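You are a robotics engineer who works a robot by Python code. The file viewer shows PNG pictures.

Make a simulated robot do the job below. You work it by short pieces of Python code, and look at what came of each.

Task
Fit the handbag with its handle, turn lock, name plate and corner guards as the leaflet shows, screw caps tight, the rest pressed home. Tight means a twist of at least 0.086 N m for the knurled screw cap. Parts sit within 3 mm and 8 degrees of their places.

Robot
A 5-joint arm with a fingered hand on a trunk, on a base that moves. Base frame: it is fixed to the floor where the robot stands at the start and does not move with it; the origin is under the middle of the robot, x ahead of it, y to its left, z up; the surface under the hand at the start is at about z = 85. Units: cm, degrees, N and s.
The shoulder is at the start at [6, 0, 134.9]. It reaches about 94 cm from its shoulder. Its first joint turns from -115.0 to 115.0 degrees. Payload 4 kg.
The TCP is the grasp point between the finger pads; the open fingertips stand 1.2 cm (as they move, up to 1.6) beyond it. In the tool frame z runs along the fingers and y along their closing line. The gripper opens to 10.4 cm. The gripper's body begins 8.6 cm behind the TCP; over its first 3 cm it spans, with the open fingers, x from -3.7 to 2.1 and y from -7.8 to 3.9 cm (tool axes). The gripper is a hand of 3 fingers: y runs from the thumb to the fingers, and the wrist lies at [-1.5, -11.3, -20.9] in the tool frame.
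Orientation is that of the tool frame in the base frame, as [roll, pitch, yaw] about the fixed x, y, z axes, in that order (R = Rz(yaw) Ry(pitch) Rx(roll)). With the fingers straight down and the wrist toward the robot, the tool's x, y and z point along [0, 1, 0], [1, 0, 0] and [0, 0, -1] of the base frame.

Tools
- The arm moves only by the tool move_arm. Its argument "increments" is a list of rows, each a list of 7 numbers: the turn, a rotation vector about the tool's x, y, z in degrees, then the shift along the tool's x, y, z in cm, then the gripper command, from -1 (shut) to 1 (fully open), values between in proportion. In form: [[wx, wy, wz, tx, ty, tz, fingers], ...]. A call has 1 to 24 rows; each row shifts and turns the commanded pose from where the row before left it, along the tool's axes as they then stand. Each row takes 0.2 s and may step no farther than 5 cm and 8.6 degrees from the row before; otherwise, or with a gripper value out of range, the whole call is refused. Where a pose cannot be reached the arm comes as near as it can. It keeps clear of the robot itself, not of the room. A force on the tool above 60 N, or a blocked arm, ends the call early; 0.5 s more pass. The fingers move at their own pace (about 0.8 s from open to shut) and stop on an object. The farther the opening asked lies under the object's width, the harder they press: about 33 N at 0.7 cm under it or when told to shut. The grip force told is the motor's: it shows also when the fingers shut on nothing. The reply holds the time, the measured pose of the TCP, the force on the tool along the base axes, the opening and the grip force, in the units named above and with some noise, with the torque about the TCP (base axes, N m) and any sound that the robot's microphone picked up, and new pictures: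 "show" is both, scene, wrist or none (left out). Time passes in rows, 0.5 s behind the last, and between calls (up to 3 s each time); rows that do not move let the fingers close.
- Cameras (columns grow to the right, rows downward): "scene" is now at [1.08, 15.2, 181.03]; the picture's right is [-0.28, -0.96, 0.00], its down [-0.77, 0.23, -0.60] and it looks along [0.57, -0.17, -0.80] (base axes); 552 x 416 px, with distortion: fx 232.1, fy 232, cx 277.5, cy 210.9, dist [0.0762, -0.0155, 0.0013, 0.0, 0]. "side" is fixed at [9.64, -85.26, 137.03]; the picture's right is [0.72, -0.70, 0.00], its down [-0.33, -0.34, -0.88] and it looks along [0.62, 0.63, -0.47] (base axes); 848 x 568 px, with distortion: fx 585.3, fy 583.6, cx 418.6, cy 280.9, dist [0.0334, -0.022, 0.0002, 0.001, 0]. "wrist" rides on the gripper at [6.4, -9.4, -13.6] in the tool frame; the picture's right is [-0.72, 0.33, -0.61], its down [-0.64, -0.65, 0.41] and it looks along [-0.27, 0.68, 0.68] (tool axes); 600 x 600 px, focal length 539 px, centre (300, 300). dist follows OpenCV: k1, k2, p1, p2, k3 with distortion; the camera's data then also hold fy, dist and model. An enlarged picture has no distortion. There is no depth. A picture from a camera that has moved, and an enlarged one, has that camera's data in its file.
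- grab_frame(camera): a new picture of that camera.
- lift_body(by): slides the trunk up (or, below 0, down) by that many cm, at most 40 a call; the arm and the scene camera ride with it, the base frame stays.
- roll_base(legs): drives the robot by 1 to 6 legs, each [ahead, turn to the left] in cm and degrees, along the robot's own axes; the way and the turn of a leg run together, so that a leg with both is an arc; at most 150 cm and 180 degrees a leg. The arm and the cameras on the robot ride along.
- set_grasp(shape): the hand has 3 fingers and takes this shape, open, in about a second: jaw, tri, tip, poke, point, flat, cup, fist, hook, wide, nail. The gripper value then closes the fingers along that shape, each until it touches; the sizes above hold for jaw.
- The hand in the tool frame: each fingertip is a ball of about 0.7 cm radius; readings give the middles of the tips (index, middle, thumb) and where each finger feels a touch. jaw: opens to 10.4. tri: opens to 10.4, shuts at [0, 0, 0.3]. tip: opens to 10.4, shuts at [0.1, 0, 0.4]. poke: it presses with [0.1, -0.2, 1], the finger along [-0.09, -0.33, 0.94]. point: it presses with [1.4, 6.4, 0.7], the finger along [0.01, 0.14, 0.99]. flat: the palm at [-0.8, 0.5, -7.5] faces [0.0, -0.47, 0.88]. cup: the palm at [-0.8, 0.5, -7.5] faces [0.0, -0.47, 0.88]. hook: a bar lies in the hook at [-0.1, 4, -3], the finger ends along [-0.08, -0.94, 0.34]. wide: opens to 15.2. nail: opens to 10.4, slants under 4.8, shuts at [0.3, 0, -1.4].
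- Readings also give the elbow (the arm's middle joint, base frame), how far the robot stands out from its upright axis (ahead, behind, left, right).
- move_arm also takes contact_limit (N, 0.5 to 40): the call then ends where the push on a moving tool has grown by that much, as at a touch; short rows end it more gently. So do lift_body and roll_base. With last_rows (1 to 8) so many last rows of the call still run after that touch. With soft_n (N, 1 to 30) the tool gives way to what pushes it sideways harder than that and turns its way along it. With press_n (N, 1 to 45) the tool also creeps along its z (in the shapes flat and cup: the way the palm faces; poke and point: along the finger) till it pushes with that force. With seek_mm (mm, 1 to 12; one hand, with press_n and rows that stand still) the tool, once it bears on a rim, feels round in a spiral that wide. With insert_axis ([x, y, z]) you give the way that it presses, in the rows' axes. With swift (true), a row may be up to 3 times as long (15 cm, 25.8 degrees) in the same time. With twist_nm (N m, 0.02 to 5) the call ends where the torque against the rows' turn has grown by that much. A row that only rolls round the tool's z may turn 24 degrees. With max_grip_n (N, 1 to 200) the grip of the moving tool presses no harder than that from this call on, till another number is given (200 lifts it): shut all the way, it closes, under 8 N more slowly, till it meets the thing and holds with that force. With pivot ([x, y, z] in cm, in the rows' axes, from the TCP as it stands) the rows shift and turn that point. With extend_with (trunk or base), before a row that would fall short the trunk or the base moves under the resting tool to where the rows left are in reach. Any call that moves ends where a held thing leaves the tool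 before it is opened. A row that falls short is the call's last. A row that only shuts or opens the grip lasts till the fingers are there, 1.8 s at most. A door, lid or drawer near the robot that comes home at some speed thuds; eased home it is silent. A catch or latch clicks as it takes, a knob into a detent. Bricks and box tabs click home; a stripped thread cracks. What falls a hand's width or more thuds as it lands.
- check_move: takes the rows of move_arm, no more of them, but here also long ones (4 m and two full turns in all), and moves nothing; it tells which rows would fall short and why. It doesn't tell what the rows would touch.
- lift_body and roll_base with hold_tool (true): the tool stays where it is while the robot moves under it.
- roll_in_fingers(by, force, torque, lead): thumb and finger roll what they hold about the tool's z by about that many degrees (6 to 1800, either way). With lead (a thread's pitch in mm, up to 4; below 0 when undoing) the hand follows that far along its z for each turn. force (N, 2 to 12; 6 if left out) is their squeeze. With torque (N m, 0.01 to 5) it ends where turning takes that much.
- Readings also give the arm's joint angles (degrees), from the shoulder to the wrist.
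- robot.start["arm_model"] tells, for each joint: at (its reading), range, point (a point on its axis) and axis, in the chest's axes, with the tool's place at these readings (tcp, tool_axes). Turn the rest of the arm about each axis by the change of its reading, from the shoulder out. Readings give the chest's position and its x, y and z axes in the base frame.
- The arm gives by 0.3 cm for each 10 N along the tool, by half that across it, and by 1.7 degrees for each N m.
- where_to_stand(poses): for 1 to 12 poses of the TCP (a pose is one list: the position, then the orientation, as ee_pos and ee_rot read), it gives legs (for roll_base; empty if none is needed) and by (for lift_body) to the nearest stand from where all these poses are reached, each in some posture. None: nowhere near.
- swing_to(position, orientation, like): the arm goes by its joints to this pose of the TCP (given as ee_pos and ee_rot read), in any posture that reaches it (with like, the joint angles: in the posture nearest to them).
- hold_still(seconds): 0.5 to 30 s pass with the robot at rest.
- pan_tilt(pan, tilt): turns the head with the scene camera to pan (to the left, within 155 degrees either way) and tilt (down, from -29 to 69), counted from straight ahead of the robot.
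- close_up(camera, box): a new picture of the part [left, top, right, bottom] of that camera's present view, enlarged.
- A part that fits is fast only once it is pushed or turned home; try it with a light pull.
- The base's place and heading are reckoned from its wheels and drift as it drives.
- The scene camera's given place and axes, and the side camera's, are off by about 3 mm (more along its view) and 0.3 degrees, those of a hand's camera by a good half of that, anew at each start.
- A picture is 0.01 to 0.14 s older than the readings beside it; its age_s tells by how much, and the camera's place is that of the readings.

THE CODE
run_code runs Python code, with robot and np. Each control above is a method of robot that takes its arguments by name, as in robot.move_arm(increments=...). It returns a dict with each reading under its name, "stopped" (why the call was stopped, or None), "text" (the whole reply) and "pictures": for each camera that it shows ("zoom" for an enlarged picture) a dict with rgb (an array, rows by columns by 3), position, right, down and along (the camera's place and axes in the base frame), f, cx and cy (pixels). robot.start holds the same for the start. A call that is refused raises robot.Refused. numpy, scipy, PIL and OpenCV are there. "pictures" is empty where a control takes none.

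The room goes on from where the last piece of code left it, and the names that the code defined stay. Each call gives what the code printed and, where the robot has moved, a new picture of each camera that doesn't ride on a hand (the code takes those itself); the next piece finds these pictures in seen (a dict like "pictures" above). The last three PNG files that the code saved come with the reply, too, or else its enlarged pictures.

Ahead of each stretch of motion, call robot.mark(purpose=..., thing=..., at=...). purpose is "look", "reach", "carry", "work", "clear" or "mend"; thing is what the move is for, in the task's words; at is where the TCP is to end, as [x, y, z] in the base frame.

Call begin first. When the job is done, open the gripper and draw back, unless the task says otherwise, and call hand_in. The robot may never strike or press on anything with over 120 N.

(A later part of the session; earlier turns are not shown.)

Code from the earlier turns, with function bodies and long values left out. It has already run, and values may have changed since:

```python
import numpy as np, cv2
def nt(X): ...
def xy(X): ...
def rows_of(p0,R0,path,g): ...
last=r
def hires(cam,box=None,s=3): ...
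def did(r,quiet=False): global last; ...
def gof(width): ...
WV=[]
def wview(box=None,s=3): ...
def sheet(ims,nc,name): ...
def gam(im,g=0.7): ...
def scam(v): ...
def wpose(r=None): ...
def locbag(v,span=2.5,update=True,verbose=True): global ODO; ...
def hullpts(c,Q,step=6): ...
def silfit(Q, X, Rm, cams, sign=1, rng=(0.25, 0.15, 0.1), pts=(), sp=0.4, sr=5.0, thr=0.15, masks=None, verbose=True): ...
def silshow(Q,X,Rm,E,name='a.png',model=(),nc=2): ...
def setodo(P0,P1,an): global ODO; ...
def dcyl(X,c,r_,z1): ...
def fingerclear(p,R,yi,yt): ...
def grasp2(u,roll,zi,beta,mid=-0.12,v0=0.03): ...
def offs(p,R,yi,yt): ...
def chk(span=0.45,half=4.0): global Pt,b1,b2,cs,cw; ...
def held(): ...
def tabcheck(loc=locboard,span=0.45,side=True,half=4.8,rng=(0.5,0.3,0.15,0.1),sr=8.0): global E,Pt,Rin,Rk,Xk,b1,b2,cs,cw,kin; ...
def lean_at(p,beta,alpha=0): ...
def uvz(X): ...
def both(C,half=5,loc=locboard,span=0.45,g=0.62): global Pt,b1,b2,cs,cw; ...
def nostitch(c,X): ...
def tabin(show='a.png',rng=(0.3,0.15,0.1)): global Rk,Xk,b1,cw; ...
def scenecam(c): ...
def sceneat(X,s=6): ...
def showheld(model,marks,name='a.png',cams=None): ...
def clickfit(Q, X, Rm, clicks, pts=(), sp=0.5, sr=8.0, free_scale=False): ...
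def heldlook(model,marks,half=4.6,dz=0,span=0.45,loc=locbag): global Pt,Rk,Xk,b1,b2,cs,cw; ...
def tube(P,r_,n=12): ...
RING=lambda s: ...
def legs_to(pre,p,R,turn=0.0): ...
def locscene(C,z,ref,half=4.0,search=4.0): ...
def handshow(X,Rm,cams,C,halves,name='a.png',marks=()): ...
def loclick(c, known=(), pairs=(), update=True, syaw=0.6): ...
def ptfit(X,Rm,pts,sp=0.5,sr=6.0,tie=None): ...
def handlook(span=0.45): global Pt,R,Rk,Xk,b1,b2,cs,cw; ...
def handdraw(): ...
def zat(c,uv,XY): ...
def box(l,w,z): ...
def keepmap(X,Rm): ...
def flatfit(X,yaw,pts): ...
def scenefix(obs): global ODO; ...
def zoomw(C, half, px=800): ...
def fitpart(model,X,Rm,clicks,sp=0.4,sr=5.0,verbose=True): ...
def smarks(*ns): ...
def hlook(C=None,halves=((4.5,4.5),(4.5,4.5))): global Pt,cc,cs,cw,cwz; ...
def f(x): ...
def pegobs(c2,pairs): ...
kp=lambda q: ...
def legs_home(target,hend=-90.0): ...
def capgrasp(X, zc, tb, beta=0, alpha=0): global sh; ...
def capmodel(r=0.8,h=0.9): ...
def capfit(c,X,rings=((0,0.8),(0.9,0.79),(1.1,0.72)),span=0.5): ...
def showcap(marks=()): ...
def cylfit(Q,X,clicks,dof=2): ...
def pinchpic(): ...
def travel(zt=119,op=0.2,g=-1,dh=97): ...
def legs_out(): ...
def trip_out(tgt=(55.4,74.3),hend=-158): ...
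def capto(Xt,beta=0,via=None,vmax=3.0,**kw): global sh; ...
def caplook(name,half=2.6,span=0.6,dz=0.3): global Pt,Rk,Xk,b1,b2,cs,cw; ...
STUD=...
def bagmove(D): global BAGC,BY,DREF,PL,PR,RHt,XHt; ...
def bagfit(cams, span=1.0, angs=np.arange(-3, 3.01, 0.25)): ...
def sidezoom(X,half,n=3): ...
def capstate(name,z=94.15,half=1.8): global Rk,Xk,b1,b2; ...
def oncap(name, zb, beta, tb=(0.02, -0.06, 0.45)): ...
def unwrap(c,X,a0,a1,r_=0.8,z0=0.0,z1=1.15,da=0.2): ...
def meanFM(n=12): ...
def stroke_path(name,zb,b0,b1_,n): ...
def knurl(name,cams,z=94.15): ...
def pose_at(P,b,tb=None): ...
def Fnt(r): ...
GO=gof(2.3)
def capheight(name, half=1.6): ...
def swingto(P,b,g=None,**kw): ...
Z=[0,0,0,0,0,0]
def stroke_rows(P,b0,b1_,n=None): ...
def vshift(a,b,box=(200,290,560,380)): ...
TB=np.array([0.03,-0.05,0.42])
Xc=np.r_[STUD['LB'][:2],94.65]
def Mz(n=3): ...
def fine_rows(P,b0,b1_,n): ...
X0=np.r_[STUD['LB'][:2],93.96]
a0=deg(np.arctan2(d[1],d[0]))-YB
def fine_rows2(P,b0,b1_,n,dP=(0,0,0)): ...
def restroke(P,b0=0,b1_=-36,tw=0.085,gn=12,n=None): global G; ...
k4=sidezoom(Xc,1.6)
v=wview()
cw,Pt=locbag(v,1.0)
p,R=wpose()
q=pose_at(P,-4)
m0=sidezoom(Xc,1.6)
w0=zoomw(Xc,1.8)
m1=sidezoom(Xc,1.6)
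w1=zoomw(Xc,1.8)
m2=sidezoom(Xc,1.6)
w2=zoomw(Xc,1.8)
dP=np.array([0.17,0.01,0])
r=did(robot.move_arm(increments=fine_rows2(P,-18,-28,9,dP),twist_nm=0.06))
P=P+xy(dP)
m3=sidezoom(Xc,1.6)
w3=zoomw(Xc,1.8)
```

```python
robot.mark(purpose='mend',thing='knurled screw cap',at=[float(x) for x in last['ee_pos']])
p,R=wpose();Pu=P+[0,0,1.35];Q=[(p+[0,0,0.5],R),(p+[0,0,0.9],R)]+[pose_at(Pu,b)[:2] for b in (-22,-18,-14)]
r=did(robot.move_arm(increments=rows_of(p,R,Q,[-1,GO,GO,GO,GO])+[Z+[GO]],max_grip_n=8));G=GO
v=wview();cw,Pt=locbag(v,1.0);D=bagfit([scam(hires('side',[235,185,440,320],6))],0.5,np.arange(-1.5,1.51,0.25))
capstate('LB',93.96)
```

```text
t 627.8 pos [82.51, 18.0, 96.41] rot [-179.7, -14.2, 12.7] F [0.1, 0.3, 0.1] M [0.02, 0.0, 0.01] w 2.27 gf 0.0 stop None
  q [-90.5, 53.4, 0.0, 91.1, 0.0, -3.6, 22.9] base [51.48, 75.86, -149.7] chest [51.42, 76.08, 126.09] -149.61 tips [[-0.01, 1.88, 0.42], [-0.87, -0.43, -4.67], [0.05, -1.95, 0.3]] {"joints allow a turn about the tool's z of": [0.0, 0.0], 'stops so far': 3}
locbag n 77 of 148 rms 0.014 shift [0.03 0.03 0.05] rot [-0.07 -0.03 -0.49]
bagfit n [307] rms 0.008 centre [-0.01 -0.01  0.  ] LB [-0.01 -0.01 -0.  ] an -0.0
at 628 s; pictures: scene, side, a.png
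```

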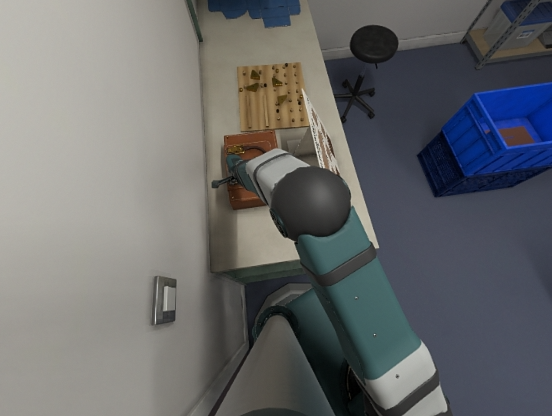

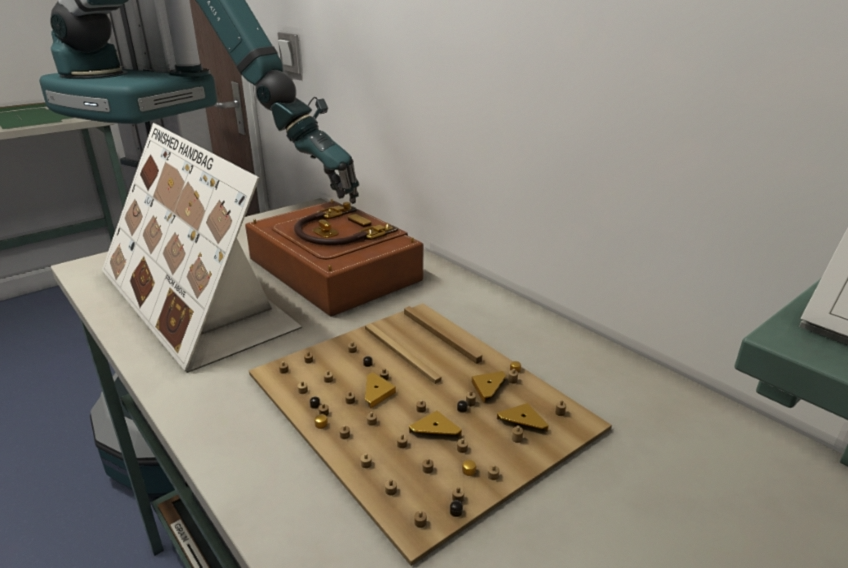

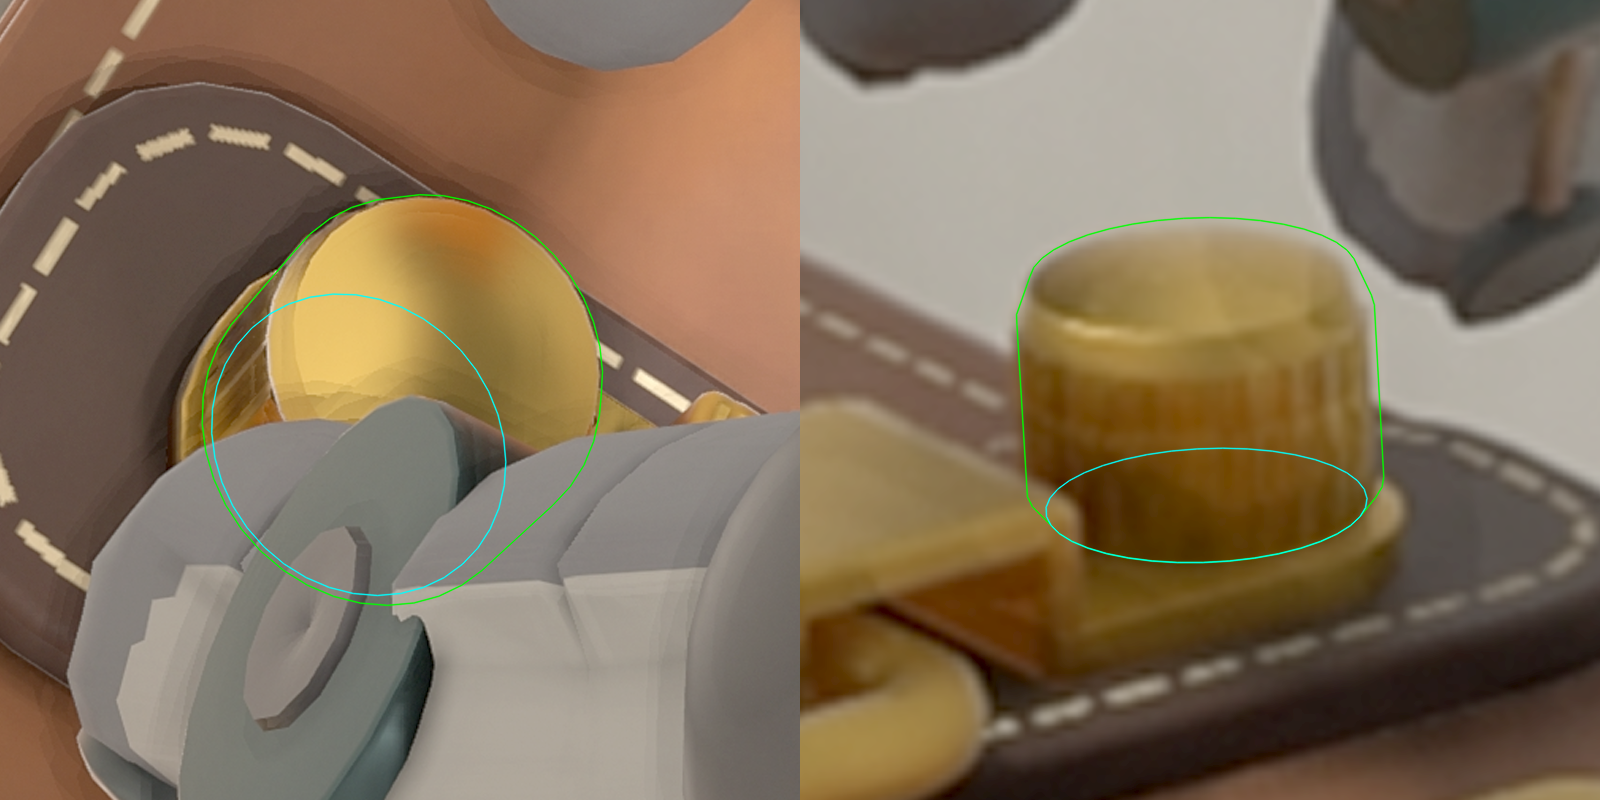

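```python
P=np.r_[STUD['LB'][:2],94.6]-(Pt-wpose()[0])
p,R=wpose();P0=p+R@TB;Q=[pose_at(np.r_[P[:2],P[2]+dz],-12)[:2] for dz in (1.1,0.75,0.5,0.35,0.22,0.1,0)]
robot.mark(purpose='reach',thing='knurled screw cap',at=[float(x) for x in np.array(last['ee_pos'])-[0,0,1.4]])
G=gof(1.95);r=did(robot.move_arm(increments=rows_of(p,R,Q,G),contact_limit=1.5));print(nt(wpose()[0]+wpose()[1]@TB))
v=wview();cw,Pt=locbag(v,1.0);print(nt(Pt+wpose()[1]@TB));capstate('LB',93.96)
```

```text
t 629.4 pos [82.22, 17.92, 94.76] rot [-180.0, -11.9, 15.4] F [0.5, 0.9, -0.1] M [0.0, 0.01, 0.0] w 2.03 gf 0.1 stop None
  q [-90.4, 55.6, 0.0, 89.6, 0.0, -3.8, 19.5] base [51.48, 75.86, -149.7] chest [51.41, 76.07, 126.09] -149.61 tips [[0.05, 1.59, 0.36], [-0.78, -0.34, -4.66], [0.01, -1.87, 0.28]] {"joints allow a turn about the tool's z of": [0.0, 0.0], 'stops so far': 3}
[77.65 11.96 94.5 ]
locbag n 75 of 156 rms 0.013 shift [ 0.   -0.05  0.11] rot [ 0.02 -0.02  0.57]
[77.65 11.91 94.61]
at 629 s; pictures: scene, side, a.png
```

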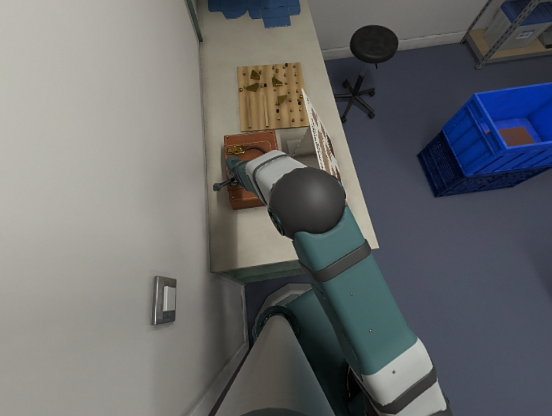

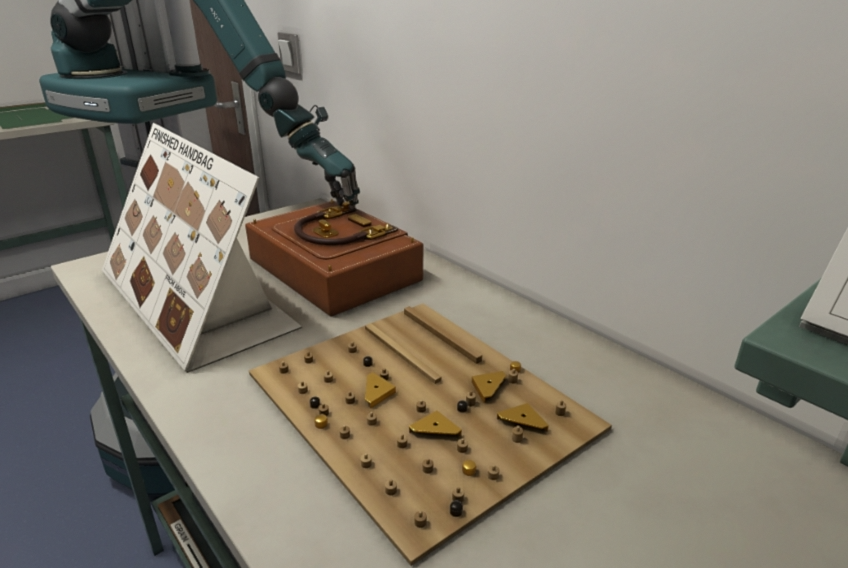

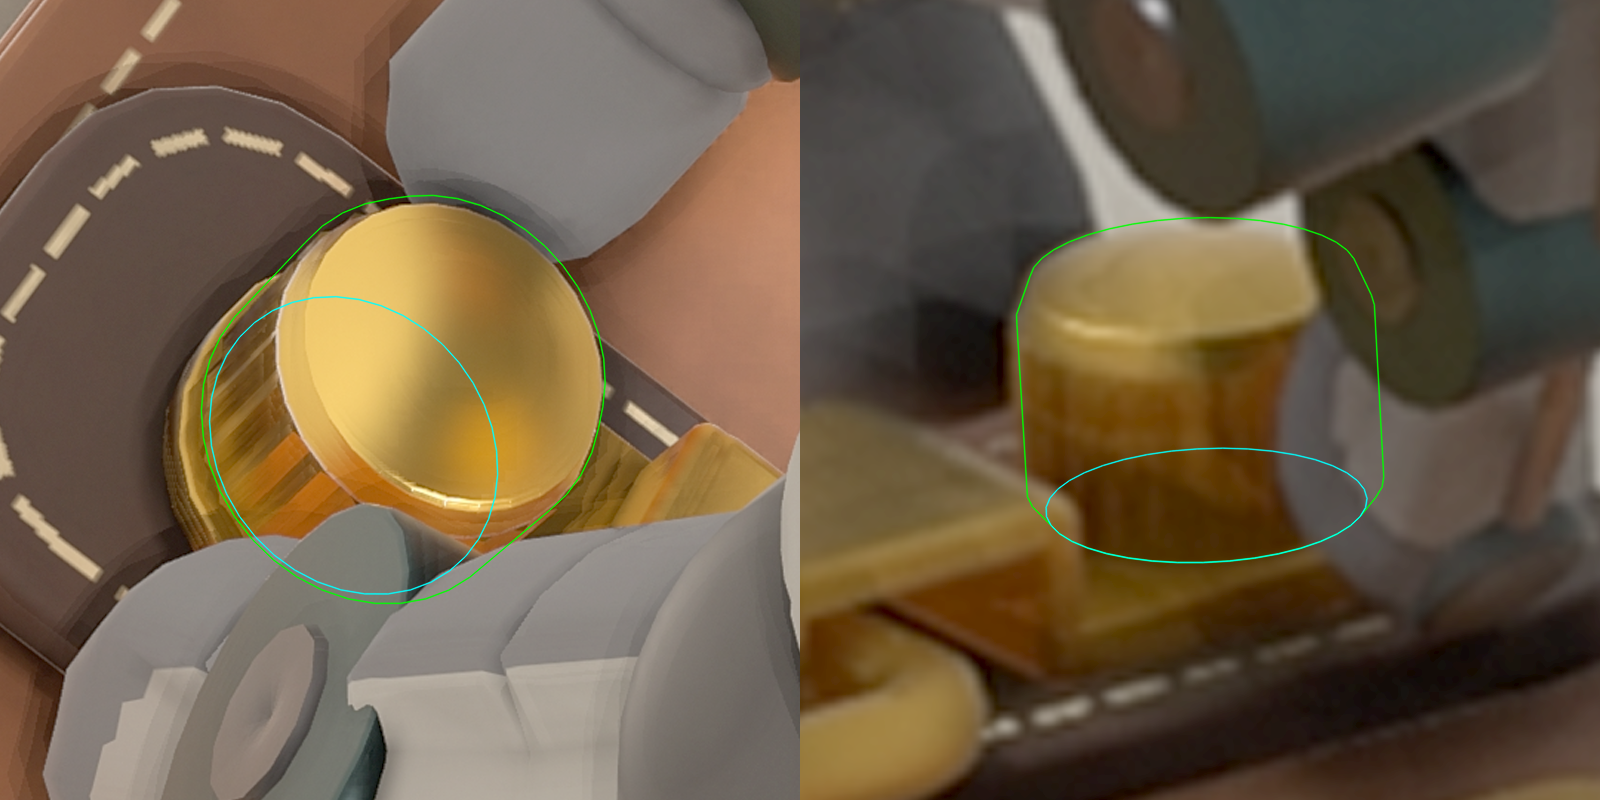

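```python
p,R=wpose();P=p+R@TB+xy([0.08,-0.04,0.02]);n0=sidezoom(Xc,1.6)
robot.mark(purpose='work',thing='knurled screw cap',at=[float(x) for x in last['ee_pos']])
r=did(robot.move_arm(increments=rows_of(p,R,[pose_at(P,-12)[:2]],G)+[Z+[-1]],max_grip_n=20));G=-1;print(Fnt(r))
r=did(robot.move_arm(increments=fine_rows2(P,-12,-24,10),twist_nm=0.09));print(r['stopped'],r.get('heard'));print(Mz(3))
n1=sidezoom(Xc,1.6);w1=zoomw(Xc,1.8)
sheet([gam(c['rgb'],0.62) for c in (n1,w1)],2,'a.png');sheet([gam(unwrap(c,X0,a0-85,a0+85),0.55) for c in (m2,n0,n1)],1,'b.png')
```

```text
t 630.9 pos [82.51, 17.91, 94.98] rot [-180.0, -12.0, 15.4] F [1.6, 1.9, 3.6] M [0.0, -0.04, -0.01] w 0.59 gf 20.2 stop None
  q [-90.5, 55.5, 0.0, 89.4, 0.0, -3.5, 19.6] base [51.48, 75.86, -149.7] chest [51.55, 76.17, 125.95] -149.59 tips [[0.06, 0.77, 0.34], [-0.96, -0.4, -5.25], [0.0, -0.87, 0.19]] {'touch': [[0.07, 0.68, 0.34], None, [-0.06, -0.75, 0.28]], "joints allow a turn about the tool's z of": [0.0, 0.0], 'stops so far': 3}
[1.9 1.6 3.6]
t 633.2 pos [82.52, 17.85, 95.37] rot [179.6, -24.1, 2.3] F [5.8, 1.0, 7.0] M [-0.02, -0.02, 0.01] w 0.48 gf 19.5 stop None
  q [-89.9, 55.2, 0.0, 94.1, 0.0, -12.9, 36.3] base [51.48, 75.86, -149.7] chest [51.56, 76.19, 125.95] -149.6 tips [[0.19, 0.63, 0.29], [-0.77, -0.26, -5.84], [-0.15, -1.03, 0.25]] {'touch': [[0.16, 0.56, 0.48], None, [-0.23, -0.81, 0.24]], "joints allow a turn about the tool's z of": [0.0, 0.0], 'stops so far': 3}
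None None
(array([-0.03, -0.  ,  0.01]), array([4.1, 1.2, 7.4]))
at 635 s; pictures: scene, side, a.png, b.png
```

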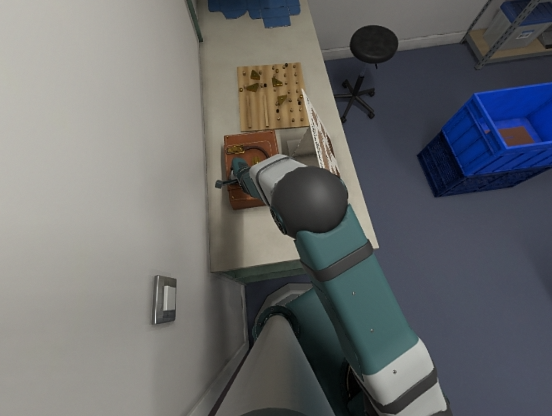

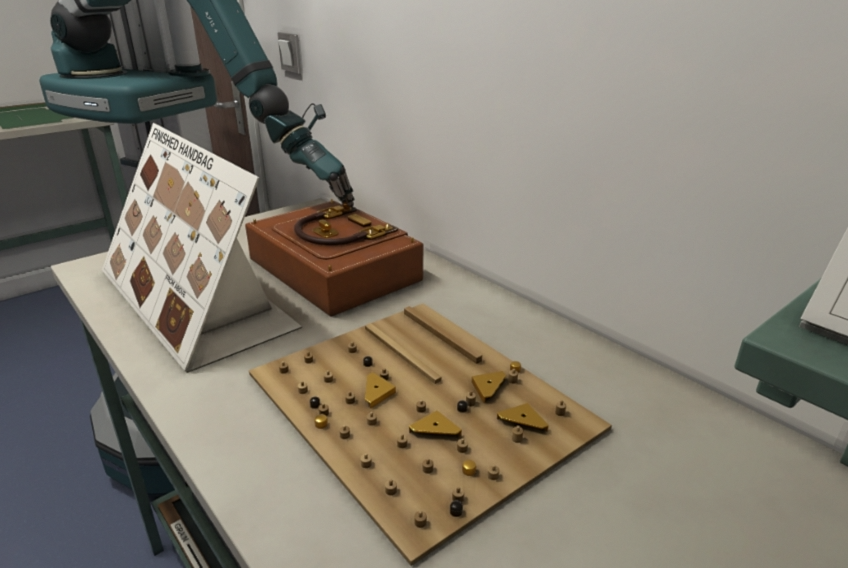

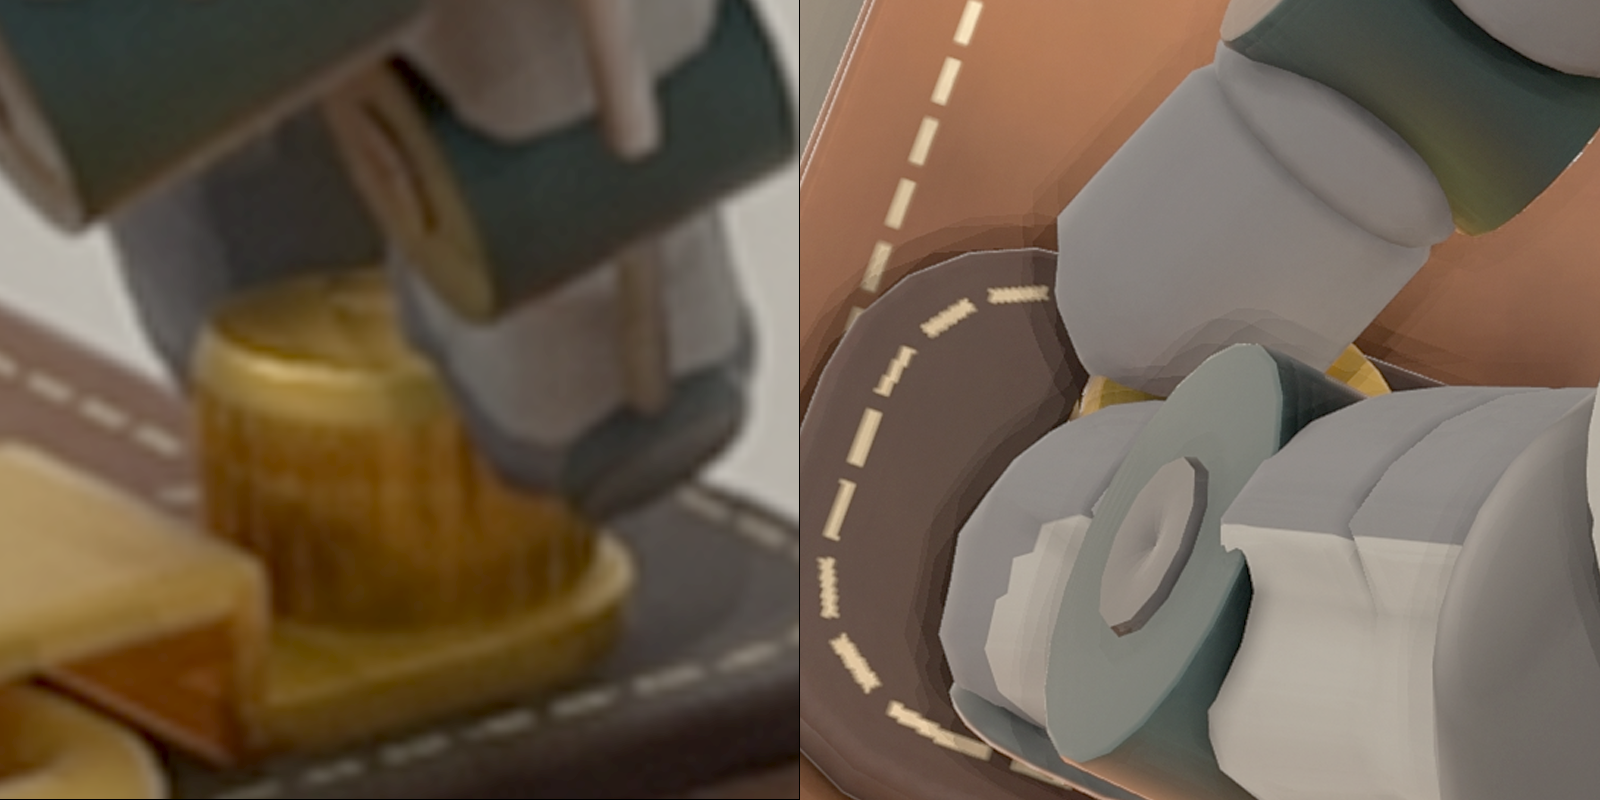

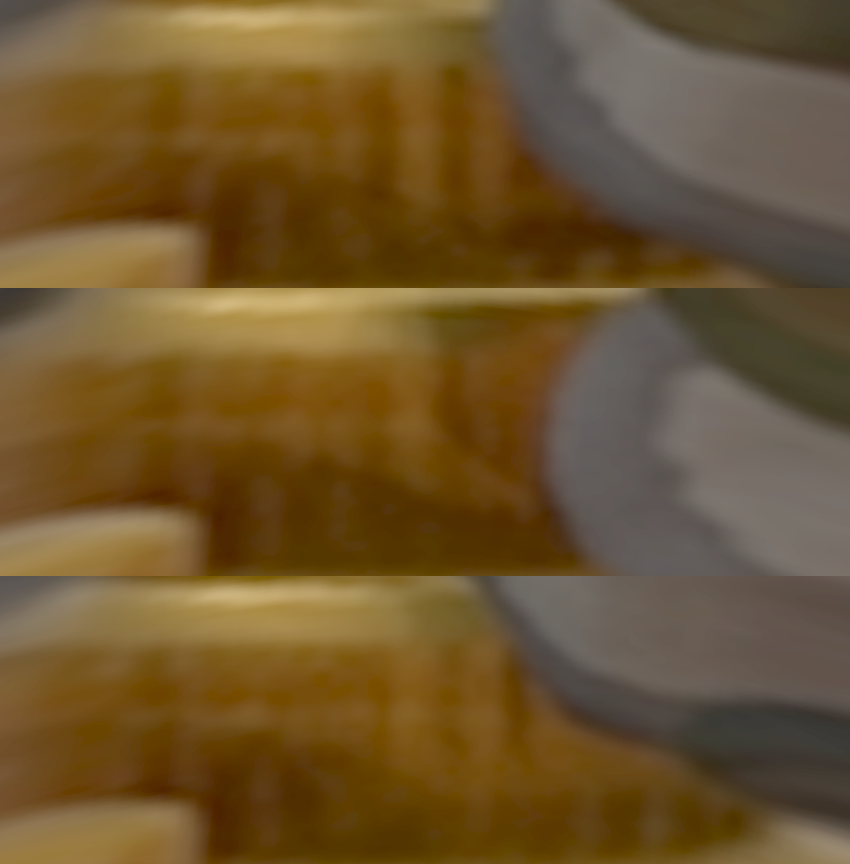

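```python
robot.mark(purpose='mend',thing='knurled screw cap',at=[float(x) for x in last['ee_pos']])
pc,Rc=pose_at(P,-24)[:2];P=P+[0,0,0.33]
Q=[pose_at(P+[0,0,0.2],-24)[:2]]+[pose_at(P,b)[:2] for b in (-20,-16,-13)]
G=gof(2.1);r=did(robot.move_arm(increments=[Z+[G]]*0+rows_of(pc,Rc,Q[:1],G)+[Z+[G]]+rows_of(*Q[0],Q[1:],G),max_grip_n=8))
v=wview();cw,Pt=locbag(v,1.0);print(nt(Pt+wpose()[1]@TB));capstate('LB',93.96)
```

```text
t 636.1 pos [82.43, 17.89, 95.24] rot [-179.9, -12.7, 14.4] F [-0.1, 0.2, 0.1] M [-0.01, -0.01, -0.04] w 2.37 gf 0.1 stop None
  q [-90.5, 55.3, 0.0, 89.6, 0.0, -3.8, 20.7] base [51.48, 75.86, -149.7] chest [51.49, 76.27, 126.04] -149.61 tips [[-0.06, 1.75, 0.38], [-0.91, -0.37, -4.75], [-0.02, -1.79, 0.33]] {"joints allow a turn about the tool's z of": [0.0, 0.0], 'stops so far': 3}
locbag n 73 of 144 rms 0.011 shift [-0.02 -0.04 -0.06] rot [ 0.07 -0.03 -0.29]
[77.91 11.87 94.85]
at 636 s; pictures: scene, side, a.png
```

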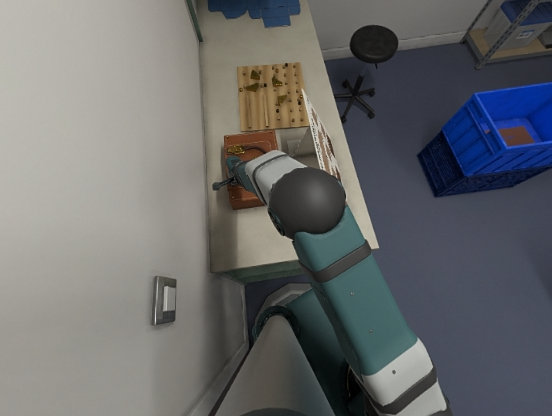

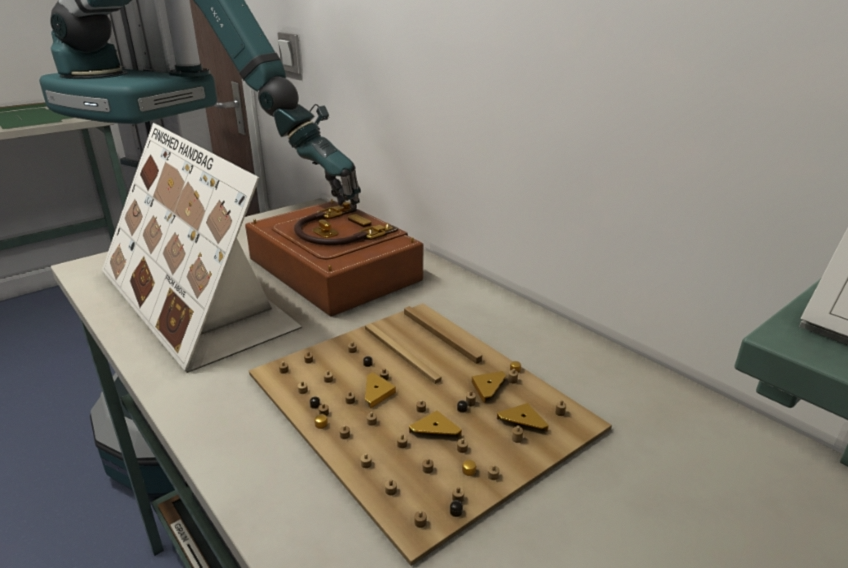

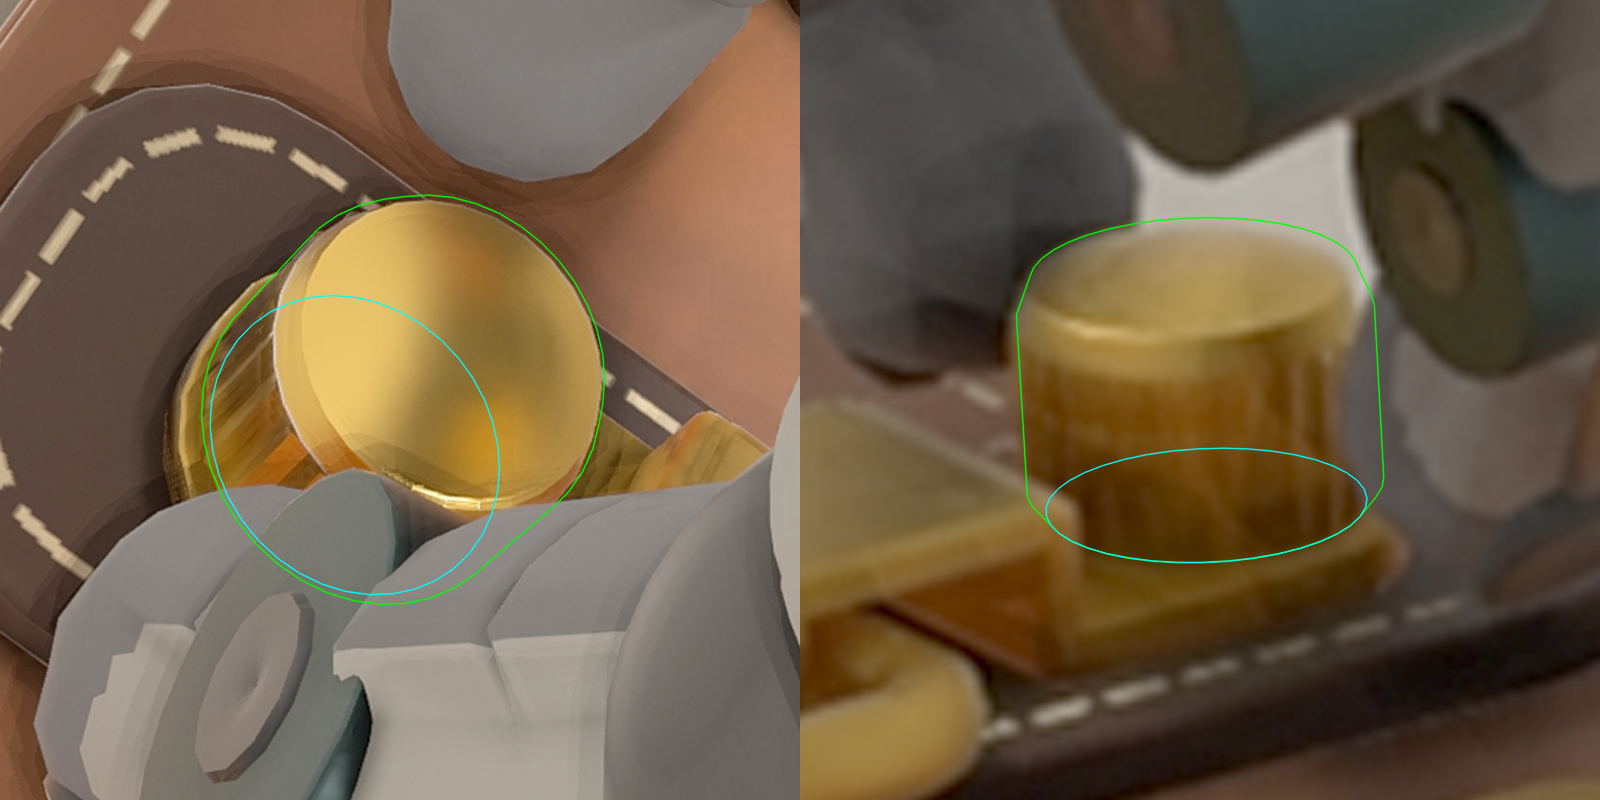

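```python
robot.mark(purpose='work',thing='knurled screw cap',at=[float(x) for x in last['ee_pos']])
P=P+xy([-0.16,-0.02,0.04]);p,R=pose_at(P-xy([-0.16,-0.02,0.04]),-13)[:2]
r=did(robot.move_arm(increments=rows_of(p,R,[pose_at(P,-13)[:2]],G)))
v=wview();cw,Pt=locbag(v,1.0);print(nt(Pt+wpose()[1]@TB));o0=sidezoom(Xc,1.6);wo0=zoomw(Xc,1.8)
r=did(robot.roll_in_fingers(by=40,force=12));print(r.get('heard'))
o1=sidezoom(Xc,1.6);v=wview();cw,Pt=locbag(v,1.0);print(nt(Pt+wpose()[1]@TB));wo1=zoomw(Xc,1.8)
sheet([gam(c['rgb'],0.62) for c in (o0,o1,wo0,wo1)],2,'a.png');sheet([gam(unwrap(c,X0,a0-85,a0+85),0.55) for c in (o0,o1)],1,'b.png')
```

```text
t 636.6 pos [82.34, 17.71, 95.33] rot [-179.9, -12.8, 14.2] F [0.3, -0.1, 0.6] M [-0.01, -0.01, 0.01] w 2.37 gf 0.0 stop None
  q [-90.3, 55.2, 0.0, 89.6, 0.0, -3.7, 20.7] base [51.48, 75.86, -149.7] chest [51.48, 76.27, 126.04] -149.6 tips [[-0.06, 1.75, 0.38], [-0.91, -0.37, -4.75], [-0.02, -1.79, 0.33]] {"joints allow a turn about the tool's z of": [0.0, 0.0], 'stops so far': 3}
locbag n 74 of 139 rms 0.009 shift [ 0.03  0.08 -0.06] rot [ 0.08 -0.01  0.38]
[77.78 11.81 94.94]
t 644.2 pos [82.43, 17.6, 95.62] rot [179.7, -12.8, 14.2] F [-1.4, -1.1, 6.1] M [0.06, 0.0, 0.02] w 2.28 gf 0.0 stop it turns too hard, or the strokes slip, at about 0.33 N m
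  q [-90.3, 54.9, 0.0, 89.8, 0.0, -3.9, 20.7] base [51.47, 75.85, -149.8] chest [51.44, 76.3, 126.04] -149.66 tips [[0.44, 1.5, 0.42], [-0.88, -0.24, -5.15], [0.03, -1.04, 0.03]] {'mean force': [0.41, -0.1, 0.04], 'touch': [None, None, [-0.1, -1.01, 0.41]], 'stops so far': 3, 'fingers rolled': 3.0, 'strokes': 2}
None
locbag n 75 of 157 rms 0.013 shift [-0.06 -0.18  0.09] rot [ 0.01 -0.04 -0.1 ]
[77.72 11.54 95.37]
at 644 s; pictures: scene, side, a.png, b.png
```

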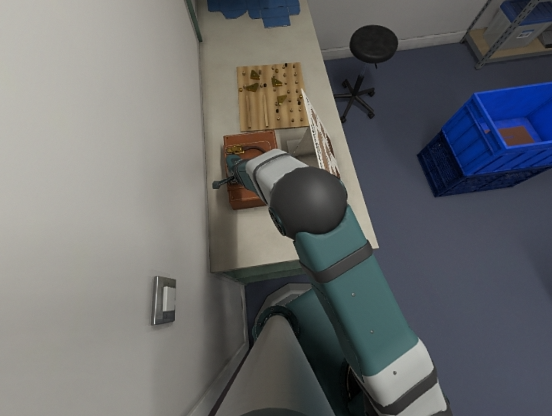

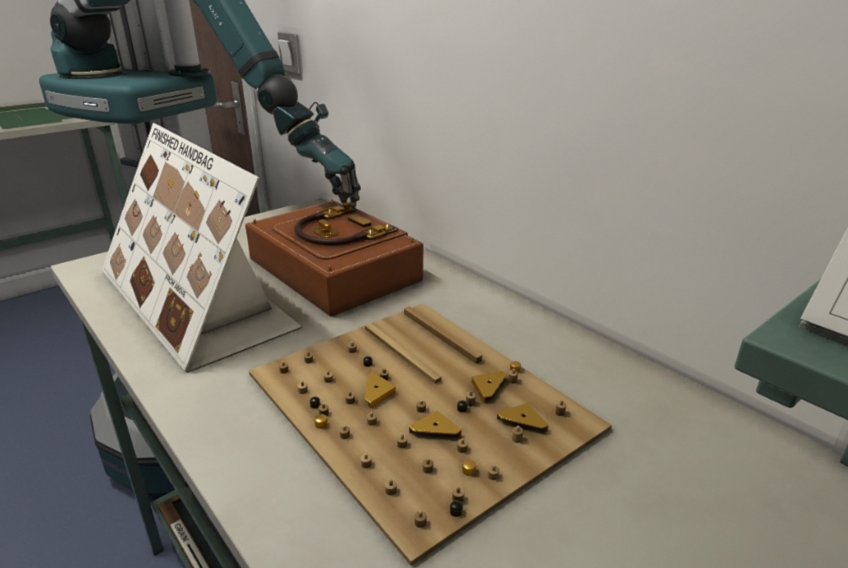

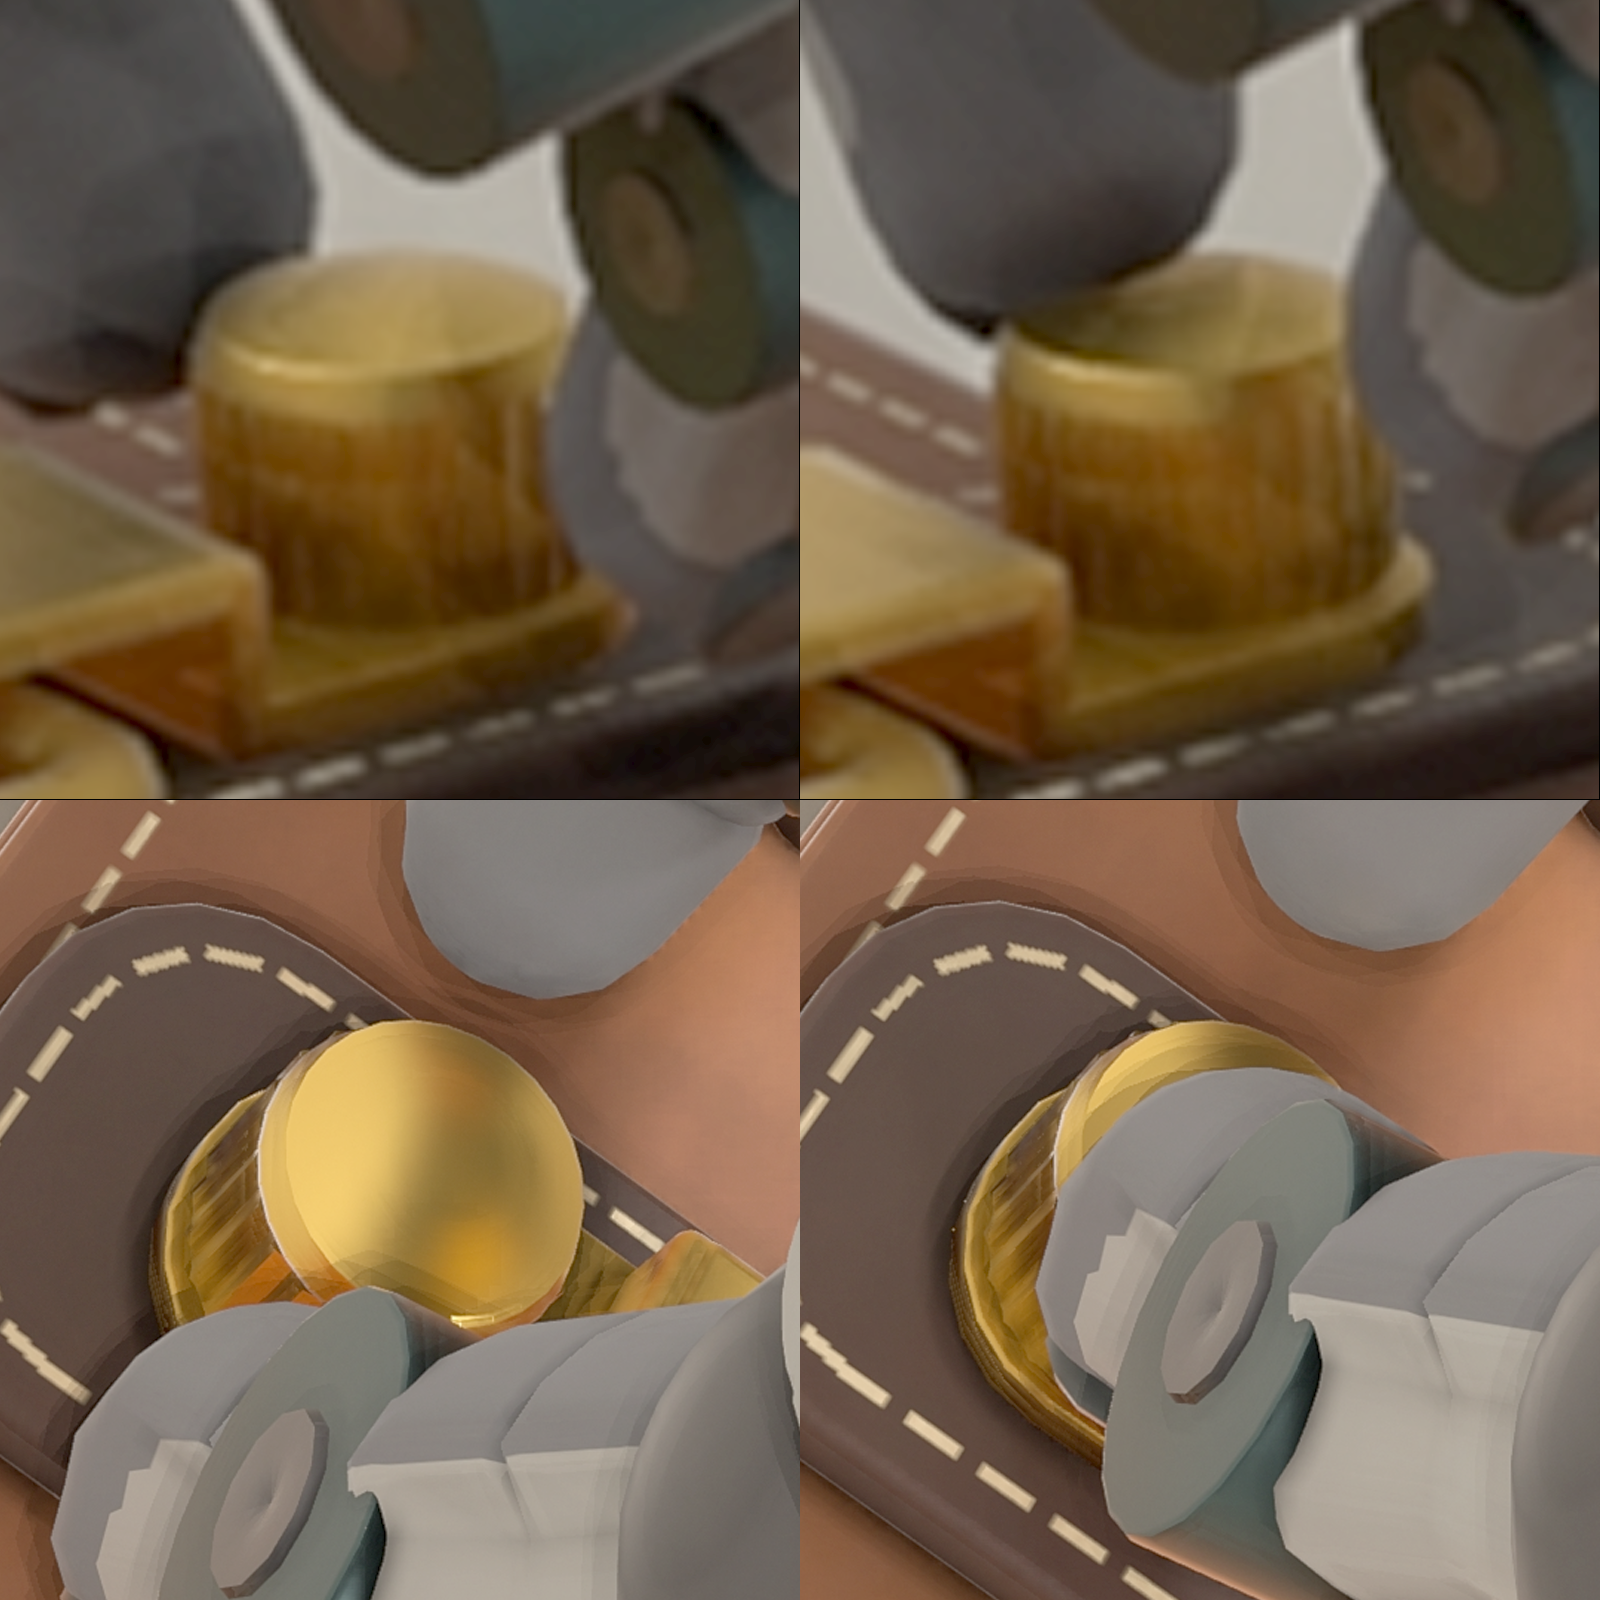

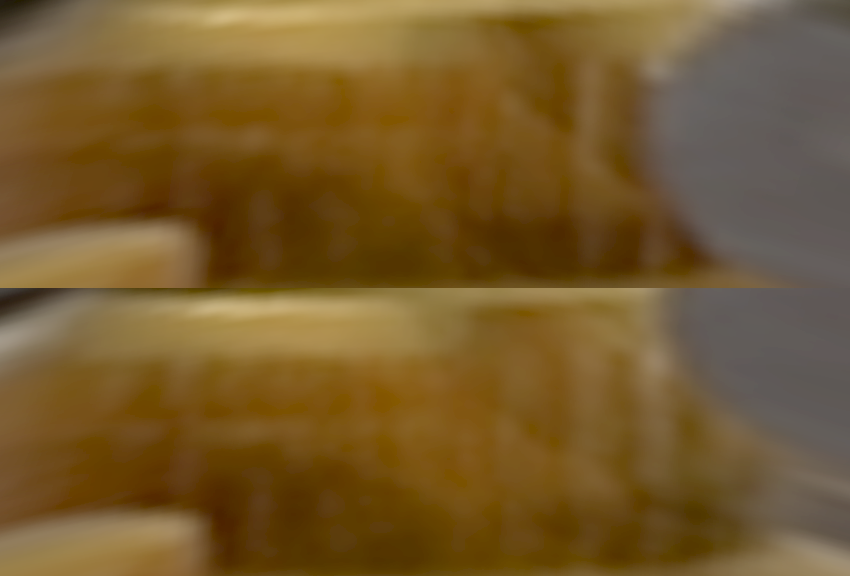

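```python
robot.mark(purpose='mend',thing='knurled screw cap',at=[float(x) for x in last['ee_pos']])
p,R=pose_at(P,-13)[:2];G=gof(2.4)
Q=[pose_at(P+[0,0,dz],b)[:2] for dz,b in ((0.7,-12),(0.9,-9),(0.9,-6),(0.5,-4),(0.15,-3),(0,-3))]
r=did(robot.move_arm(increments=rows_of(p,R,Q,G)))
v=wview();cw,Pt=locbag(v,1.0);print(nt(Pt+wpose()[1]@TB));capstate('LB',93.96)
```

```text
t 645.7 pos [82.3, 17.69, 95.33] rot [179.8, -2.7, 27.9] F [-0.3, 0.1, -0.1] M [0.02, 0.02, 0.02] w 2.21 gf 0.0 stop None
  q [-91.1, 55.5, 0.0, 87.1, 0.0, 0.2, 4.5] base [51.48, 75.86, -149.7] chest [51.49, 76.27, 126.04] -149.61 tips [[0.06, 1.92, 0.37], [-0.89, -0.42, -4.7], [0.01, -2.05, 0.2]] {"joints allow a turn about the tool's z of": [0.0, 0.0], 'stops so far': 3}
locbag n 57 of 122 rms 0.015 shift [0.09 0.08 0.07] rot [ 0.04 -0.07 -0.2 ]
[77.72 11.72 95.06]
at 646 s; pictures: scene, side, a.png
```

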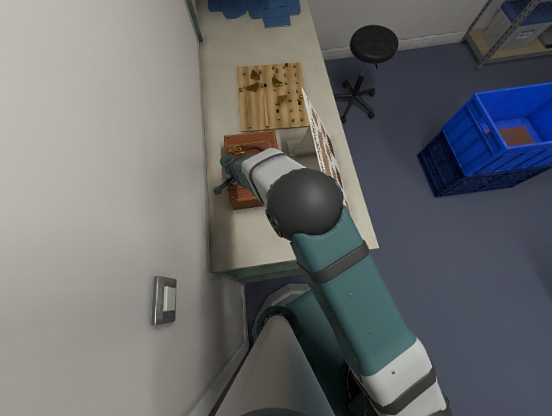

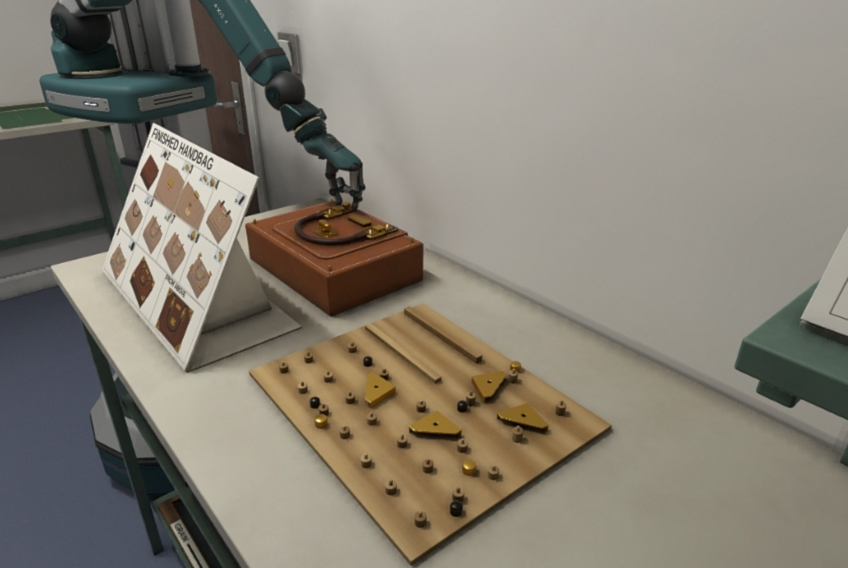

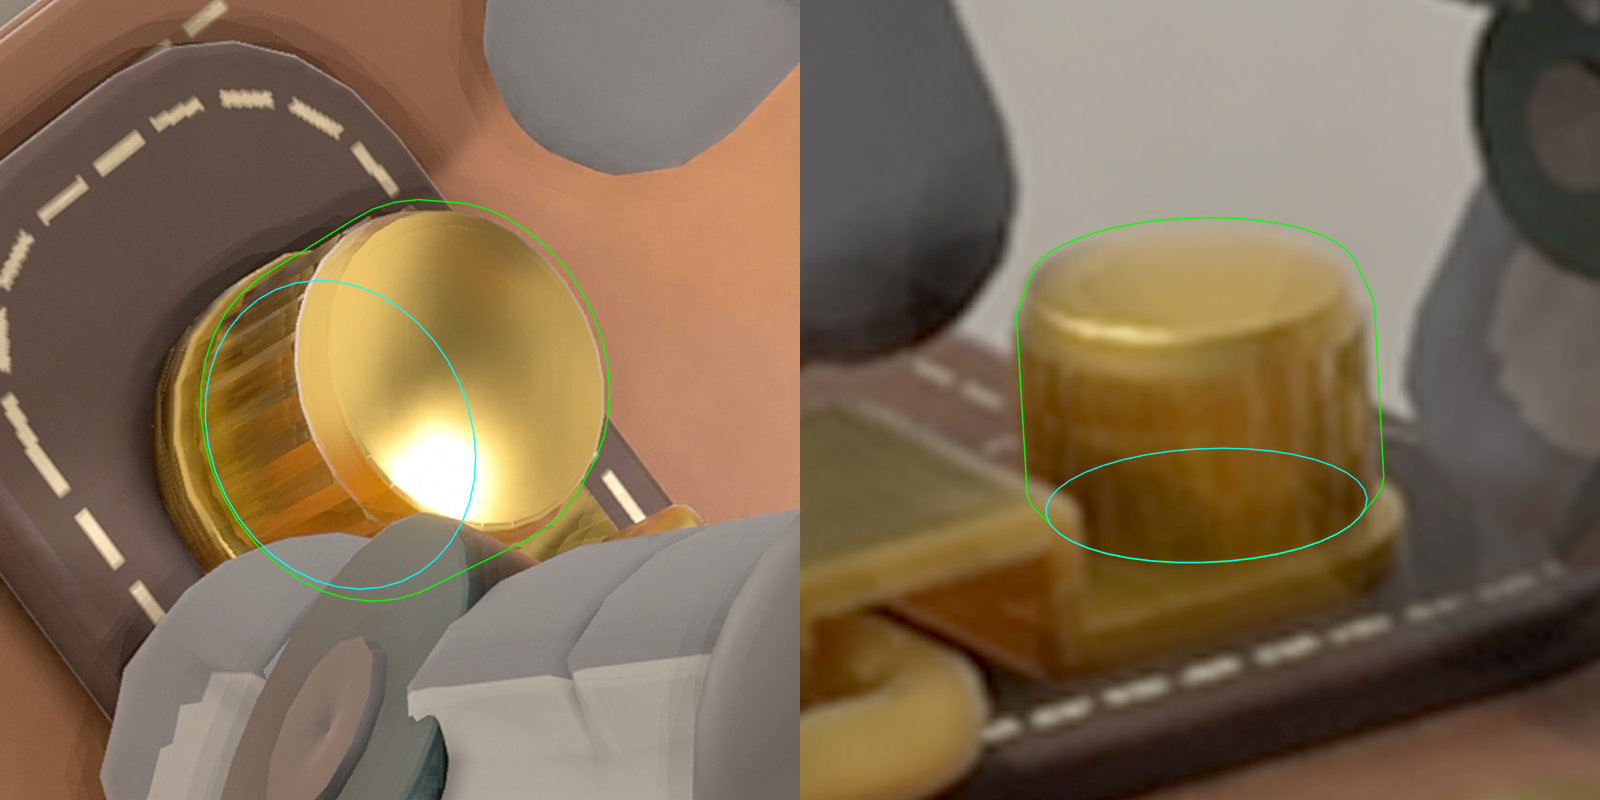

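```python
def captool(name,zt=95.06,r=None,c=None,P_=None):
    # the cap's axis in tool axes at the tips' level, from the wrist picture's ray and the arm's height reading
    c=c or cw;p,R=wpose(r);P_=Pt if P_ is None else P_
    X=np.r_[STUD[name][:2],zt];C=R.T@(c['position']-P_);d=R.T@(X-c['position'])
    s=(zt-p[2]-(R@C)[2])/(R@d)[2];x=C+s*d;up=R.T@[0,0,1.0];x=x+up*(0.33-x[2])/up[2];return x.round(3),round(float((p+R@x)[2]),2)
print(captool('LB'))
print(np.round(cw['position']-Pt,2),wpose()[1].T@(cw['position']-Pt))
for v in WV[-11:]:
    c,P_=locbag(v,1.0,update=False,verbose=False);print(v['r']['time_s'],v['r']['ee_rot'][1],v['r']['ee_pos'],captool('LB',r=v['r'],c=c,P_=P_),nt(P_).round(2))
```

```text
(v, O=None)
(array([ 0.1 , -0.21,  0.33]), 95.09)
[ 3.   10.79 13.92] [  6.34  -9.62 -13.66]
552.8 -0.1 [82.41, 17.78, 95.15] (array([ 0.09, -0.11,  0.33]), 94.85) [77.67 11.72 95.2 ]
580.5 -10.0 [82.39, 17.76, 95.31] (array([-0.04, -0.1 ,  0.33]), 95.08) [77.72 11.77 95.46]
580.5 -10.0 [82.39, 17.76, 95.31] (array([-0.04, -0.1 ,  0.33]), 95.08) [77.72 11.77 95.46]
595.6 -10.0 [82.48, 17.93, 95.35] (array([0.04, 0.01, 0.33]), 95.12) [77.62 11.82 95.41]
615.2 -3.9 [82.49, 17.82, 95.17] (array([-0.07, -0.04,  0.33]), 94.93) [77.77 11.82 95.26]
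627.8 -14.2 [82.51, 18.0, 96.41] (array([-0.2 ,  0.1 ,  0.33]), 96.18) [77.82 11.98 96.6 ]
629.4 -11.9 [82.22, 17.92, 94.76] (array([ 0.13, -0.04,  0.33]), 94.61) [77.55 11.85 95.02]
636.1 -12.7 [82.43, 17.89, 95.24] (array([-0.16, -0.  ,  0.33]), 94.95) [77.79 11.81 95.25]
636.6 -12.8 [82.34, 17.71, 95.33] (array([-0.02, -0.05,  0.33]), 95.07) [77.66 11.75 95.34]
644.2 -12.8 [82.43, 17.6, 95.62] (array([ 0.09, -0.41,  0.33]), 95.38) [77.6  11.48 95.77]
645.7 -2.7 [82.3, 17.69, 95.33] (array([ 0.1 , -0.21,  0.33]), 95.09) [77.69 11.66 95.48]
at 646 s; pictures: none, as the robot has not moved
```

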